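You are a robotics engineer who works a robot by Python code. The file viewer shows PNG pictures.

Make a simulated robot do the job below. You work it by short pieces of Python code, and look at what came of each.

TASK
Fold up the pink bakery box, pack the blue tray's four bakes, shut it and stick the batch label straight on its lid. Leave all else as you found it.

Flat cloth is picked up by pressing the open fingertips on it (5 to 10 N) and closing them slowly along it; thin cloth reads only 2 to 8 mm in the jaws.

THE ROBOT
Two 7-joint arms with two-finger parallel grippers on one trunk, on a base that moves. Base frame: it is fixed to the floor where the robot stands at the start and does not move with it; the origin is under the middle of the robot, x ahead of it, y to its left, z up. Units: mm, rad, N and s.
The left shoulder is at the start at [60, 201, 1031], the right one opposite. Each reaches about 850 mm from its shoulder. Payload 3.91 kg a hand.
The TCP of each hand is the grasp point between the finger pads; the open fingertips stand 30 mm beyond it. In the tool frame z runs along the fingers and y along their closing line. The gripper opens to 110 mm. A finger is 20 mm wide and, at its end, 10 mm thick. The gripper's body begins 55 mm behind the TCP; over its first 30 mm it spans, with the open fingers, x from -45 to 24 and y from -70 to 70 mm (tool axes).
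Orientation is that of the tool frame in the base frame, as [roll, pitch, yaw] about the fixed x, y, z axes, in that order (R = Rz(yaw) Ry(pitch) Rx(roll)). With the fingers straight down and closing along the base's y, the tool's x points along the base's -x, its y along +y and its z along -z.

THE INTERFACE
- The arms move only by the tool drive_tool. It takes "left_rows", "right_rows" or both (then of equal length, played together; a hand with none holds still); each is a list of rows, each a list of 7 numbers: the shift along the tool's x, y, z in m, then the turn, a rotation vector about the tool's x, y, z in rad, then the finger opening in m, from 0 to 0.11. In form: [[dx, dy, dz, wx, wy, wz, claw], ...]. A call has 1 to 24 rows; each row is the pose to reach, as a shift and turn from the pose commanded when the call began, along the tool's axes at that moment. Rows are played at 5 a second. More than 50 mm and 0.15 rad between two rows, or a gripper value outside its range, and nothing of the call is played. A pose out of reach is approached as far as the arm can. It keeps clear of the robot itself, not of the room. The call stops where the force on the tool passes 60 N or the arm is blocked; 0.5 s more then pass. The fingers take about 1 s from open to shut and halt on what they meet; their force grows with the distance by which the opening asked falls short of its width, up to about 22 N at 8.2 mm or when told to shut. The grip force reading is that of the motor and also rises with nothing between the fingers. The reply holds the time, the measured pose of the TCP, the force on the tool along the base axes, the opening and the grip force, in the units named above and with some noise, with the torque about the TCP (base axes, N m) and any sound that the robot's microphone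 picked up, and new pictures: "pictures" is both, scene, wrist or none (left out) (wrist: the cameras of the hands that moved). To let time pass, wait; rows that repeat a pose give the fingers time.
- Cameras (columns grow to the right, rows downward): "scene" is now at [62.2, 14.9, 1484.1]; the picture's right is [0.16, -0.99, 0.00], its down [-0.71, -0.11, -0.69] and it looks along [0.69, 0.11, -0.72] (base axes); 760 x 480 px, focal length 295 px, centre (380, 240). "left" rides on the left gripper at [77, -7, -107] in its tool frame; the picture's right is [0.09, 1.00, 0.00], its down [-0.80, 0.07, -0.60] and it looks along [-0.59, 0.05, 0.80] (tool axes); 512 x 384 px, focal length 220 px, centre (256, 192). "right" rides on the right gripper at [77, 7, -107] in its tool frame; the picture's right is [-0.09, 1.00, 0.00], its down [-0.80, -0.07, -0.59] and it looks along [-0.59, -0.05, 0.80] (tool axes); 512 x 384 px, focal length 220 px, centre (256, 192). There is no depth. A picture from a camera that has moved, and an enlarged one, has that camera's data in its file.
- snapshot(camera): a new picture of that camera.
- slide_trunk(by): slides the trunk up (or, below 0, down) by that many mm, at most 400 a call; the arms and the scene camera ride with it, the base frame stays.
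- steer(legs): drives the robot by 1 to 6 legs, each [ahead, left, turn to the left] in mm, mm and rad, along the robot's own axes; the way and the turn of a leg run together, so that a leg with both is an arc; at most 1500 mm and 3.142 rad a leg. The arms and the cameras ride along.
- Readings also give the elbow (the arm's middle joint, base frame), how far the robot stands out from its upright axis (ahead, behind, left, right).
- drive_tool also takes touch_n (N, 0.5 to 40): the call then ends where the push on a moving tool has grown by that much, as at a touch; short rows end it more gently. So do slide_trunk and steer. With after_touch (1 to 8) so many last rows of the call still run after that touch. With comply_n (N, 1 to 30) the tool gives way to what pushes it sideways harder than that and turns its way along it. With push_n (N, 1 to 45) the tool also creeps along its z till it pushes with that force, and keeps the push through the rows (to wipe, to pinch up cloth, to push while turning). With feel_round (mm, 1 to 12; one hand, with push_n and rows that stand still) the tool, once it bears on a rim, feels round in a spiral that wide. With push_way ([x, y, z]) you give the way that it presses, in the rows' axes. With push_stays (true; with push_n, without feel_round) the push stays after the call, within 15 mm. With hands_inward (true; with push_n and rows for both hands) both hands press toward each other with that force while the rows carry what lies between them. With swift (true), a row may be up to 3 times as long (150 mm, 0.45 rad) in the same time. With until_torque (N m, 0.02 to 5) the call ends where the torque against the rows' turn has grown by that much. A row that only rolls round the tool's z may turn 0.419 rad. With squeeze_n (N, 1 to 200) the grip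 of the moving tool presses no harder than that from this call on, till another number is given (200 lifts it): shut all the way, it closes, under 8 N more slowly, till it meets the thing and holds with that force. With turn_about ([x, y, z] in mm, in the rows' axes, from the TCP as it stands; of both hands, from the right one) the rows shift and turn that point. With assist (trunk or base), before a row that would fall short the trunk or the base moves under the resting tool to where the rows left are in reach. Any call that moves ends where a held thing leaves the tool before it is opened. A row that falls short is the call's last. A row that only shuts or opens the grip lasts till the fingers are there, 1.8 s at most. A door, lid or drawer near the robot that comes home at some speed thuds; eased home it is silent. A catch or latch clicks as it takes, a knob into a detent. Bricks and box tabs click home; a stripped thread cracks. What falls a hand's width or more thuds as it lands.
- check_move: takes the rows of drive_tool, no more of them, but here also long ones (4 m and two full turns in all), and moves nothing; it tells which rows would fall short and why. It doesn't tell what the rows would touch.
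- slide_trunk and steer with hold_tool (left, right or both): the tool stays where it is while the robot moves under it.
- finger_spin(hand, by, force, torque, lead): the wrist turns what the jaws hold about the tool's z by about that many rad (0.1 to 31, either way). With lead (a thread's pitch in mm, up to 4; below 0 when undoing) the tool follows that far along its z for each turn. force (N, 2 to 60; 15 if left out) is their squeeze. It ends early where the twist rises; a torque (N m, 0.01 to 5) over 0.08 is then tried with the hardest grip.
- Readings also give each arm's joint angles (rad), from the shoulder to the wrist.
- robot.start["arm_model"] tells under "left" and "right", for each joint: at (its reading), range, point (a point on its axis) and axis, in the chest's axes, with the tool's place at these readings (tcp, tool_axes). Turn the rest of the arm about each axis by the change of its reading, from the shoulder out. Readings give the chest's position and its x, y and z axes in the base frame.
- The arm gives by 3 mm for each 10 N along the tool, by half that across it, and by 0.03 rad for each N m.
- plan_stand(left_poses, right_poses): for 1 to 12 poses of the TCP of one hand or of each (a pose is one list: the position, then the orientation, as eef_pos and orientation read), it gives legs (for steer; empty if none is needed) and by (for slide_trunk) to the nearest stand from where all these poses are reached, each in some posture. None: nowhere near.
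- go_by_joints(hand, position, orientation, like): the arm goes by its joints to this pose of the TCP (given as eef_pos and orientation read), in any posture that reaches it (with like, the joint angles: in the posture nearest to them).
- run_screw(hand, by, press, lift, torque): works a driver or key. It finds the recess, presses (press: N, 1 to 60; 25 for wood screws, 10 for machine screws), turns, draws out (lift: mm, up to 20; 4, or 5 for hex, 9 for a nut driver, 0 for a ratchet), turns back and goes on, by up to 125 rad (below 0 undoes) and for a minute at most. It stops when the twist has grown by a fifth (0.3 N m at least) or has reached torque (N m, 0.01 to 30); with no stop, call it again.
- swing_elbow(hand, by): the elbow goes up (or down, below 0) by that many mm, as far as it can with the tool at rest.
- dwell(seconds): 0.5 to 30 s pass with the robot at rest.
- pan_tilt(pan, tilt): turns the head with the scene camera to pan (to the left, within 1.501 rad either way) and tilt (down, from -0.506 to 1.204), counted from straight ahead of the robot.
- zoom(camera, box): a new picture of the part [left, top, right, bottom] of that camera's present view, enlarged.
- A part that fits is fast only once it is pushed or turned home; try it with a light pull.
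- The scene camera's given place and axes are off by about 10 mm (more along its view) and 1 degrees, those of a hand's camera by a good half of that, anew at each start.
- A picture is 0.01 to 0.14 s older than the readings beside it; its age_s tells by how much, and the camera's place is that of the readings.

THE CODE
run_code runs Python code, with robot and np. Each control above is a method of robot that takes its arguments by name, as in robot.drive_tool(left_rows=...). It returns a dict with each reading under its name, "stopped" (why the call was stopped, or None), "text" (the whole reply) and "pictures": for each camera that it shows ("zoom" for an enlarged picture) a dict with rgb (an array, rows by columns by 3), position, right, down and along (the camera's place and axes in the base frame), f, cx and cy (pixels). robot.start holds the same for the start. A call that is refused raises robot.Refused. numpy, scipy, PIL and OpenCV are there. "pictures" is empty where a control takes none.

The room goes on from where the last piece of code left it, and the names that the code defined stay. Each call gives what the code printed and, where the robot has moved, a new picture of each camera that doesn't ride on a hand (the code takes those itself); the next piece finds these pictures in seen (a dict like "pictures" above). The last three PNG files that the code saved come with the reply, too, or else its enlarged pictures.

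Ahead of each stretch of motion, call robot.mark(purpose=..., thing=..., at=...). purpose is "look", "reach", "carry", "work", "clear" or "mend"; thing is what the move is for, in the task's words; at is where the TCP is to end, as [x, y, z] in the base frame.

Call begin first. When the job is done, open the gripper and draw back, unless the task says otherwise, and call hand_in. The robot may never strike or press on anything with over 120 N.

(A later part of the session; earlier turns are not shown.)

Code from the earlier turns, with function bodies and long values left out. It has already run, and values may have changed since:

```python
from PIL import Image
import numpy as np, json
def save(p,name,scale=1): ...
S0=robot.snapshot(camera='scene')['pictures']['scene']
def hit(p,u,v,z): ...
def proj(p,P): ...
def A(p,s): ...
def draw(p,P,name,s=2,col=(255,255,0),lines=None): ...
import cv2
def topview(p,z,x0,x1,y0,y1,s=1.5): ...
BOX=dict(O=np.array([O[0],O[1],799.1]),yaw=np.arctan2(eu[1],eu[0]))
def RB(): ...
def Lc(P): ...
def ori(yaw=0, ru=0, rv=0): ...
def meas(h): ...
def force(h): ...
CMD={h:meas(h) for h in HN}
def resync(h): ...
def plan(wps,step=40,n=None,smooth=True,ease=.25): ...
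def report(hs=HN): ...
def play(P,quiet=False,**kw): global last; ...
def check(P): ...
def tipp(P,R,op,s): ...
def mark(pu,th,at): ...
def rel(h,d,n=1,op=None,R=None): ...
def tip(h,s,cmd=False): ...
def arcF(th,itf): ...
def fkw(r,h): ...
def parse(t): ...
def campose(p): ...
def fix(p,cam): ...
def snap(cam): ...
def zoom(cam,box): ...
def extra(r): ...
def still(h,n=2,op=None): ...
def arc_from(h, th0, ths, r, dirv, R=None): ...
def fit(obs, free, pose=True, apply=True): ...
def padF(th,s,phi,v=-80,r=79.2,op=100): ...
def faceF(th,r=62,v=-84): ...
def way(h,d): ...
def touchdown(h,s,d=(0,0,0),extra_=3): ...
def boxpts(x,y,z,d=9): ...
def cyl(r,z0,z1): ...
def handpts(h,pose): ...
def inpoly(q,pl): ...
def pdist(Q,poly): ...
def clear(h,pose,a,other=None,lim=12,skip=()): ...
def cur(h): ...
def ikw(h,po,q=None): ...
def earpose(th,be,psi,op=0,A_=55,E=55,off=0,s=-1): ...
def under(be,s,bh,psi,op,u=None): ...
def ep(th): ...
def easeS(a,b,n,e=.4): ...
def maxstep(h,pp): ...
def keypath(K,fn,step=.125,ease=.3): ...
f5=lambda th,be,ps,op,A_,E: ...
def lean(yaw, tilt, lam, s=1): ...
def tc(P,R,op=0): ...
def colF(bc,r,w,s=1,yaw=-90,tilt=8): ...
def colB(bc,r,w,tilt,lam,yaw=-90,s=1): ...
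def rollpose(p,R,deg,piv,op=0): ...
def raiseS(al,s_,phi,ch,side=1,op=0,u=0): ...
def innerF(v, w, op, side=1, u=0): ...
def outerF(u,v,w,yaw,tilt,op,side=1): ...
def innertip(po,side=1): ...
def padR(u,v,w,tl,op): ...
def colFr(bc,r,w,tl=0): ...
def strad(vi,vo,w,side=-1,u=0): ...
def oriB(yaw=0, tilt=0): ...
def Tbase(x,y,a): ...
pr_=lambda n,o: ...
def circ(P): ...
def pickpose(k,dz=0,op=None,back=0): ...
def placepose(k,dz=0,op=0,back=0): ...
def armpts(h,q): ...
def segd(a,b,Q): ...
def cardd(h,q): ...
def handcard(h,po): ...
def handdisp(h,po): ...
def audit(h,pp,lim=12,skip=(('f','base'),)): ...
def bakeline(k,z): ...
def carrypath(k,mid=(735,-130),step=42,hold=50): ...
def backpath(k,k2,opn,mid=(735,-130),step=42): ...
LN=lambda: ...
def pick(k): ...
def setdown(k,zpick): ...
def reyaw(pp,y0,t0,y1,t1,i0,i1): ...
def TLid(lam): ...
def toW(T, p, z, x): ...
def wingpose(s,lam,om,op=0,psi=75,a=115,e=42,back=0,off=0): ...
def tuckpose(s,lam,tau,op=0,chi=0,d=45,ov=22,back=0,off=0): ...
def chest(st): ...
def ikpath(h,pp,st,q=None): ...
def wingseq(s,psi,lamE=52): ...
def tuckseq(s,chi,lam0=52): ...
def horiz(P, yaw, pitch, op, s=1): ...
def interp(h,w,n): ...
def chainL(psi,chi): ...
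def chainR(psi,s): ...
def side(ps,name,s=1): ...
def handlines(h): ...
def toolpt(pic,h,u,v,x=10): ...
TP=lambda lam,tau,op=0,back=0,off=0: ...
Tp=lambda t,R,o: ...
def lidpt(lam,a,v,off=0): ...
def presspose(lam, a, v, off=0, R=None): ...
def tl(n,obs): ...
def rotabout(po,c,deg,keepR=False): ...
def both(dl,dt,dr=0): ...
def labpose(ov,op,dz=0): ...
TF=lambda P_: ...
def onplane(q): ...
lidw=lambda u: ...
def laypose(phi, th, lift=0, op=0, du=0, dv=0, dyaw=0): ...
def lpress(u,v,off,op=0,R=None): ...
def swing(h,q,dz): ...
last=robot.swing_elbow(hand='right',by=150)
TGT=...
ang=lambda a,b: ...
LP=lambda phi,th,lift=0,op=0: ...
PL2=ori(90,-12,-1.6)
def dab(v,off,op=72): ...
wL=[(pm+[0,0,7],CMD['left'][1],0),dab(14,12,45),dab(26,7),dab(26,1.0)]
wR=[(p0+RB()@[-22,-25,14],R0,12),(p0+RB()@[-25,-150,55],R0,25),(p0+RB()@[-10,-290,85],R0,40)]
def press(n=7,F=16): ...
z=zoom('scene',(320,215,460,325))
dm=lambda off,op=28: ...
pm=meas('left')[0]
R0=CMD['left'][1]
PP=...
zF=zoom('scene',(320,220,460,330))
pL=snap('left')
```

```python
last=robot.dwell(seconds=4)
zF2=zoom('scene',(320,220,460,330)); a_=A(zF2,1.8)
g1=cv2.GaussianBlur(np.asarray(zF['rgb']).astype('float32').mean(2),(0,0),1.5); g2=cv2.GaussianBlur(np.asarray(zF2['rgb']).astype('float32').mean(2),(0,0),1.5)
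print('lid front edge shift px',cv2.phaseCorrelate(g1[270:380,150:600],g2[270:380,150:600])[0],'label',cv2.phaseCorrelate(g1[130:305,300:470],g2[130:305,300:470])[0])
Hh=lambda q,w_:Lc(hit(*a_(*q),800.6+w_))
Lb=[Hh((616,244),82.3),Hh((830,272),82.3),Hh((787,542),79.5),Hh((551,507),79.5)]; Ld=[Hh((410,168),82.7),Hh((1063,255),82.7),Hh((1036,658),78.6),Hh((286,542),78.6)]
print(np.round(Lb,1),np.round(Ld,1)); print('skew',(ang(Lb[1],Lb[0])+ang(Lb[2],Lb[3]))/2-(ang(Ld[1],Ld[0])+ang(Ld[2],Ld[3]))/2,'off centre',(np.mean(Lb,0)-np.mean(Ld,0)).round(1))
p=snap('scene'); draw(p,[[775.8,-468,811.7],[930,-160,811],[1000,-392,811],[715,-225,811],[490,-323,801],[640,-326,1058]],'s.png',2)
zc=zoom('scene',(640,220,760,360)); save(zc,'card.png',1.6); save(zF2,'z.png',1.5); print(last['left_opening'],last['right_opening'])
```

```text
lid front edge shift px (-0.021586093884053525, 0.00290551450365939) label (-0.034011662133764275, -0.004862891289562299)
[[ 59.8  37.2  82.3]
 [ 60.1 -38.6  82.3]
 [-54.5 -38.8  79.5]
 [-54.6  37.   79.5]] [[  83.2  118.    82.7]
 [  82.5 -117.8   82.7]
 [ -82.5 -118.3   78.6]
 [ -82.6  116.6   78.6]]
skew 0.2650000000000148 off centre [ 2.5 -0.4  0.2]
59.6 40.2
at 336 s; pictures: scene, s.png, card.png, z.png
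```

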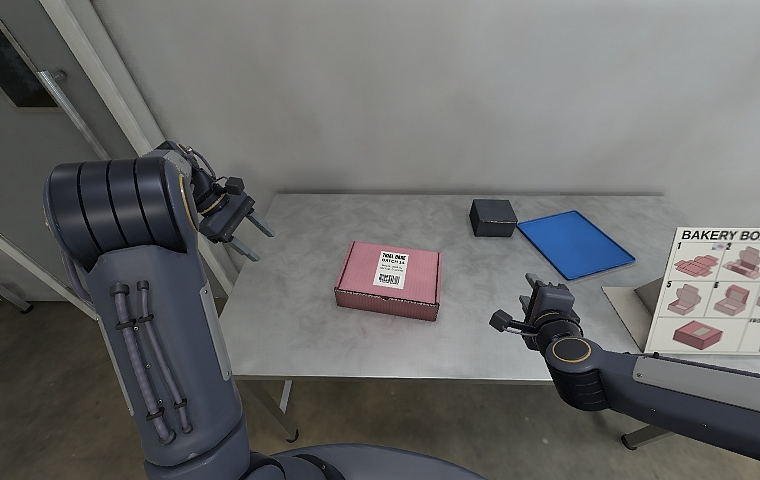

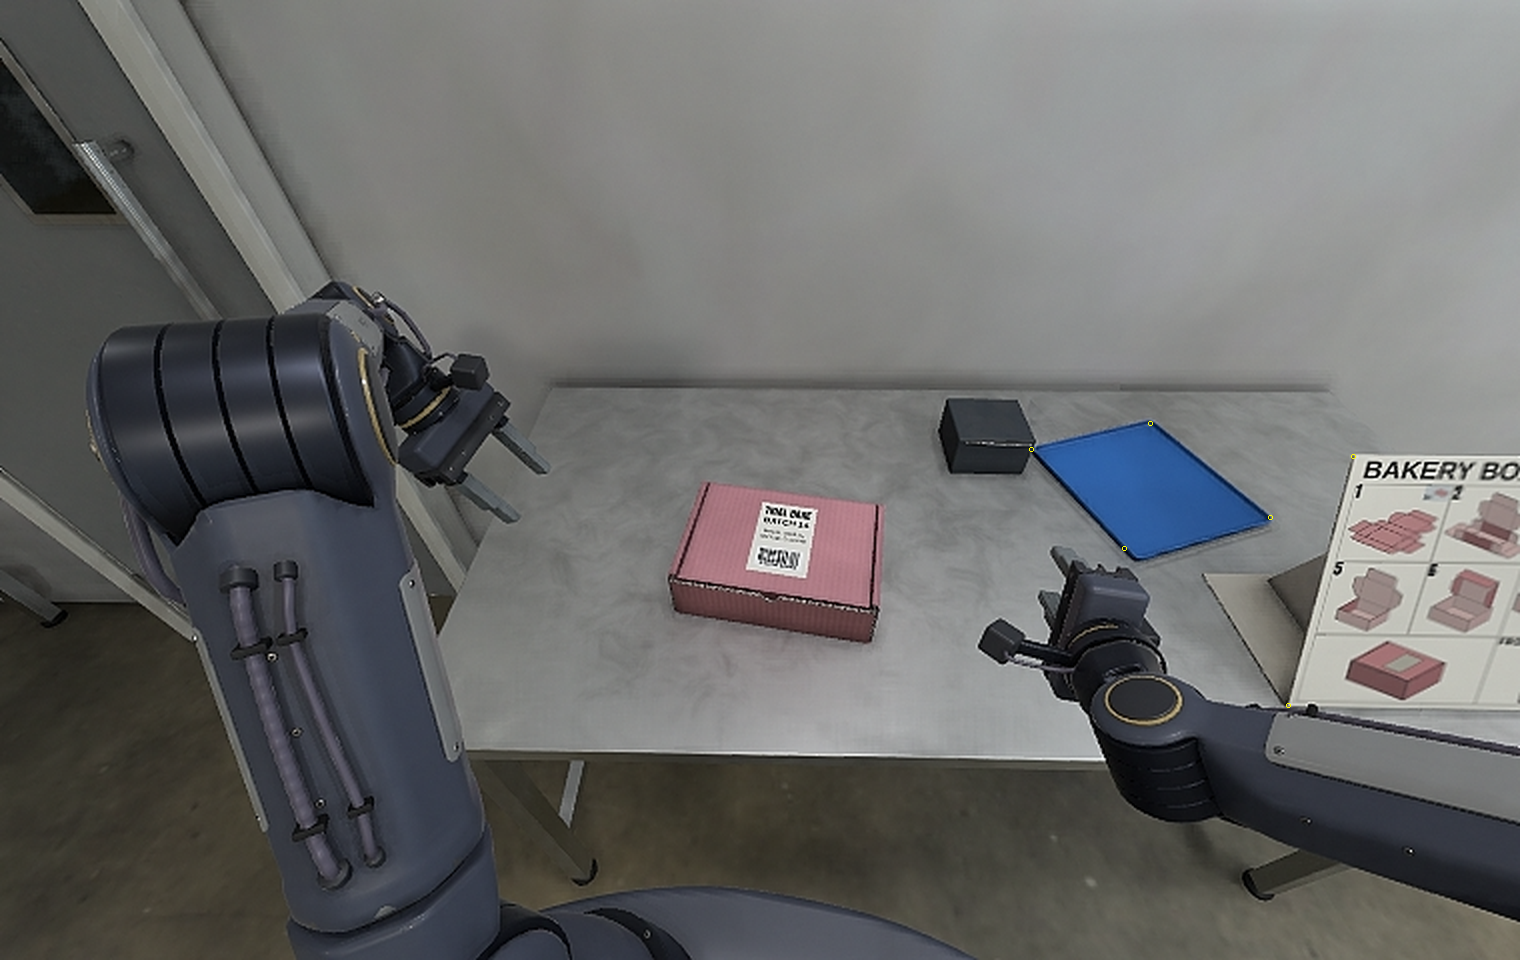

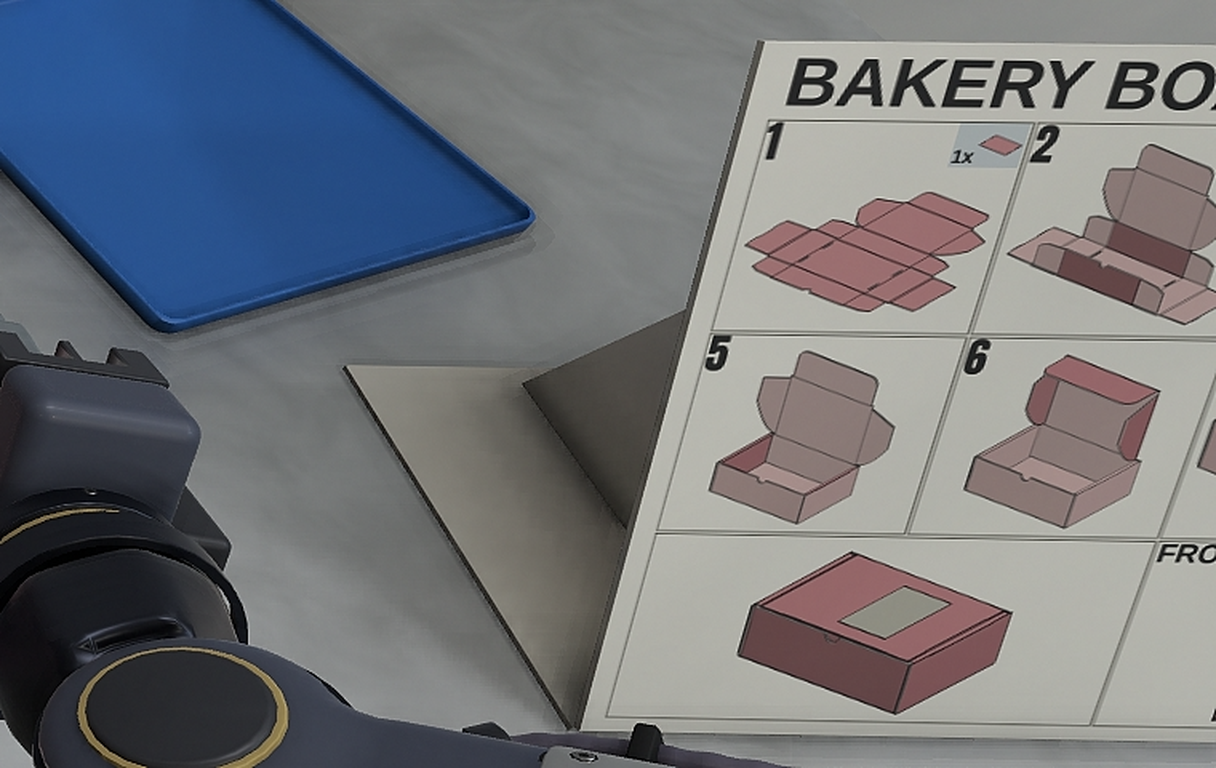

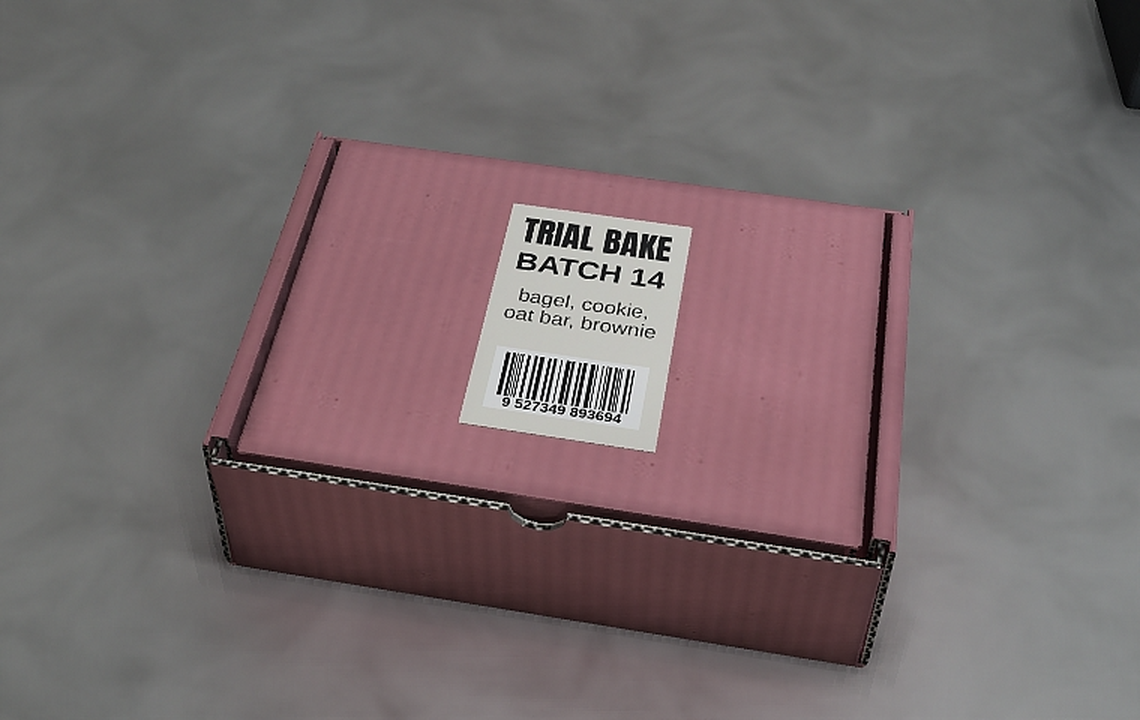

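```python
import os,glob
c=[(k,v) for k,v in globals().items() if isinstance(v,dict) and 'rgb' in v and 'position' in v]
for k,v in c:
    uv=proj(v,np.array([530.,-560,870])); h_,w_=np.asarray(v['rgb']).shape[:2]
    if 0<uv[0]<w_ and 0<uv[1]<h_ and (np.array([530.,-560,870])-v['position'])@v['along']>0: print(k,round(v['f']),v['position'].round(0),uv.round(0))
print(sorted(glob.glob('*.png'))[:60])
```

```text
S0 295 [  62.   15. 1484.] [651. 307.]
p 295 [ 177.  289. 1479.] [757. 323.]
zc 1012 [ 177.  289. 1479.] [751. 352.]
Rc 220 [ 284.  -98. 1190.] [ 30. 214.]
['a.png', 'b.png', 'c.png', 'card.png', 'l.png', 'r.png', 's.png', 'tv.png', 'z.png', 'z0.png', 'z1.png', 'z2.png', 'z3.png', 'zb.png', 'zbox.png', 'zc.png', 'zl.png']
at 336 s; pictures: none, as the robot has not moved
```

```python
im=Image.fromarray(np.asarray(S0['rgb']).astype('uint8')).crop((570,200,760,380)); im.resize((im.width*6,im.height*6),Image.LANCZOS).save('a.png')
print([ (f,Image.open(f).size) for f in ['c.png','z1.png','z2.png','z3.png']], os.listdir('.')[:40])
```

```text
[('c.png', (975, 900)), ('z1.png', (760, 480)), ('z2.png', (760, 480)), ('z3.png', (760, 480))] ['now.json', '.link', 'r.png', '.new', 'a.png', '.mark', 'c.png', 's.png', 'z0.png', 'tv.png', '.shown', 'z3.png', 'z1.png', 'zbox.png', 'l.png', 'z.png', 'card.png', 'printed.txt', 'pics', 'z2.png', 'zl.png', 'zc.png', 'zb.png', 'b.png']
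at 336 s; pictures: a.png
```

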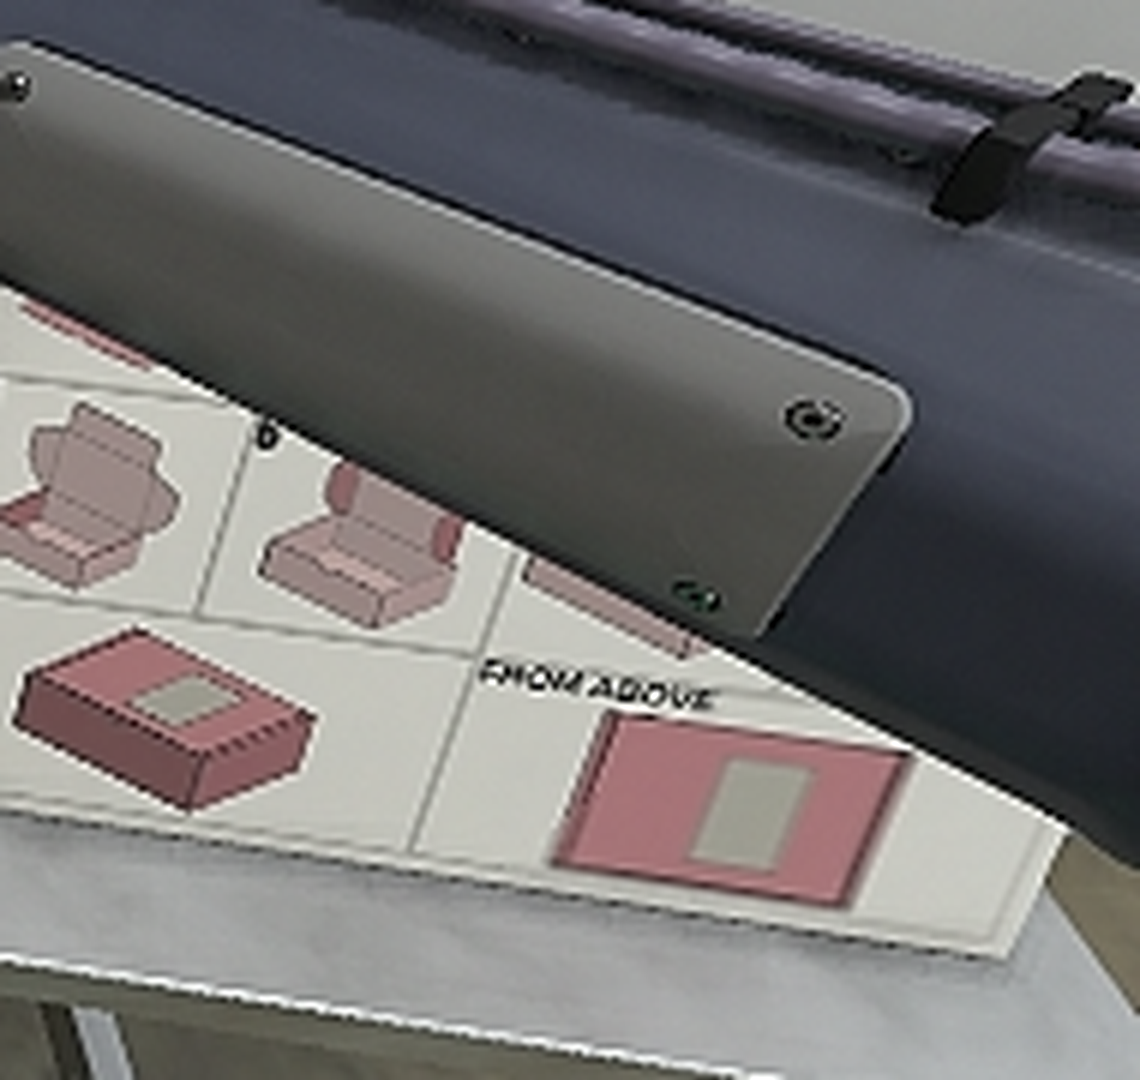

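Request:
hand_in()

```text
Handed in.
```

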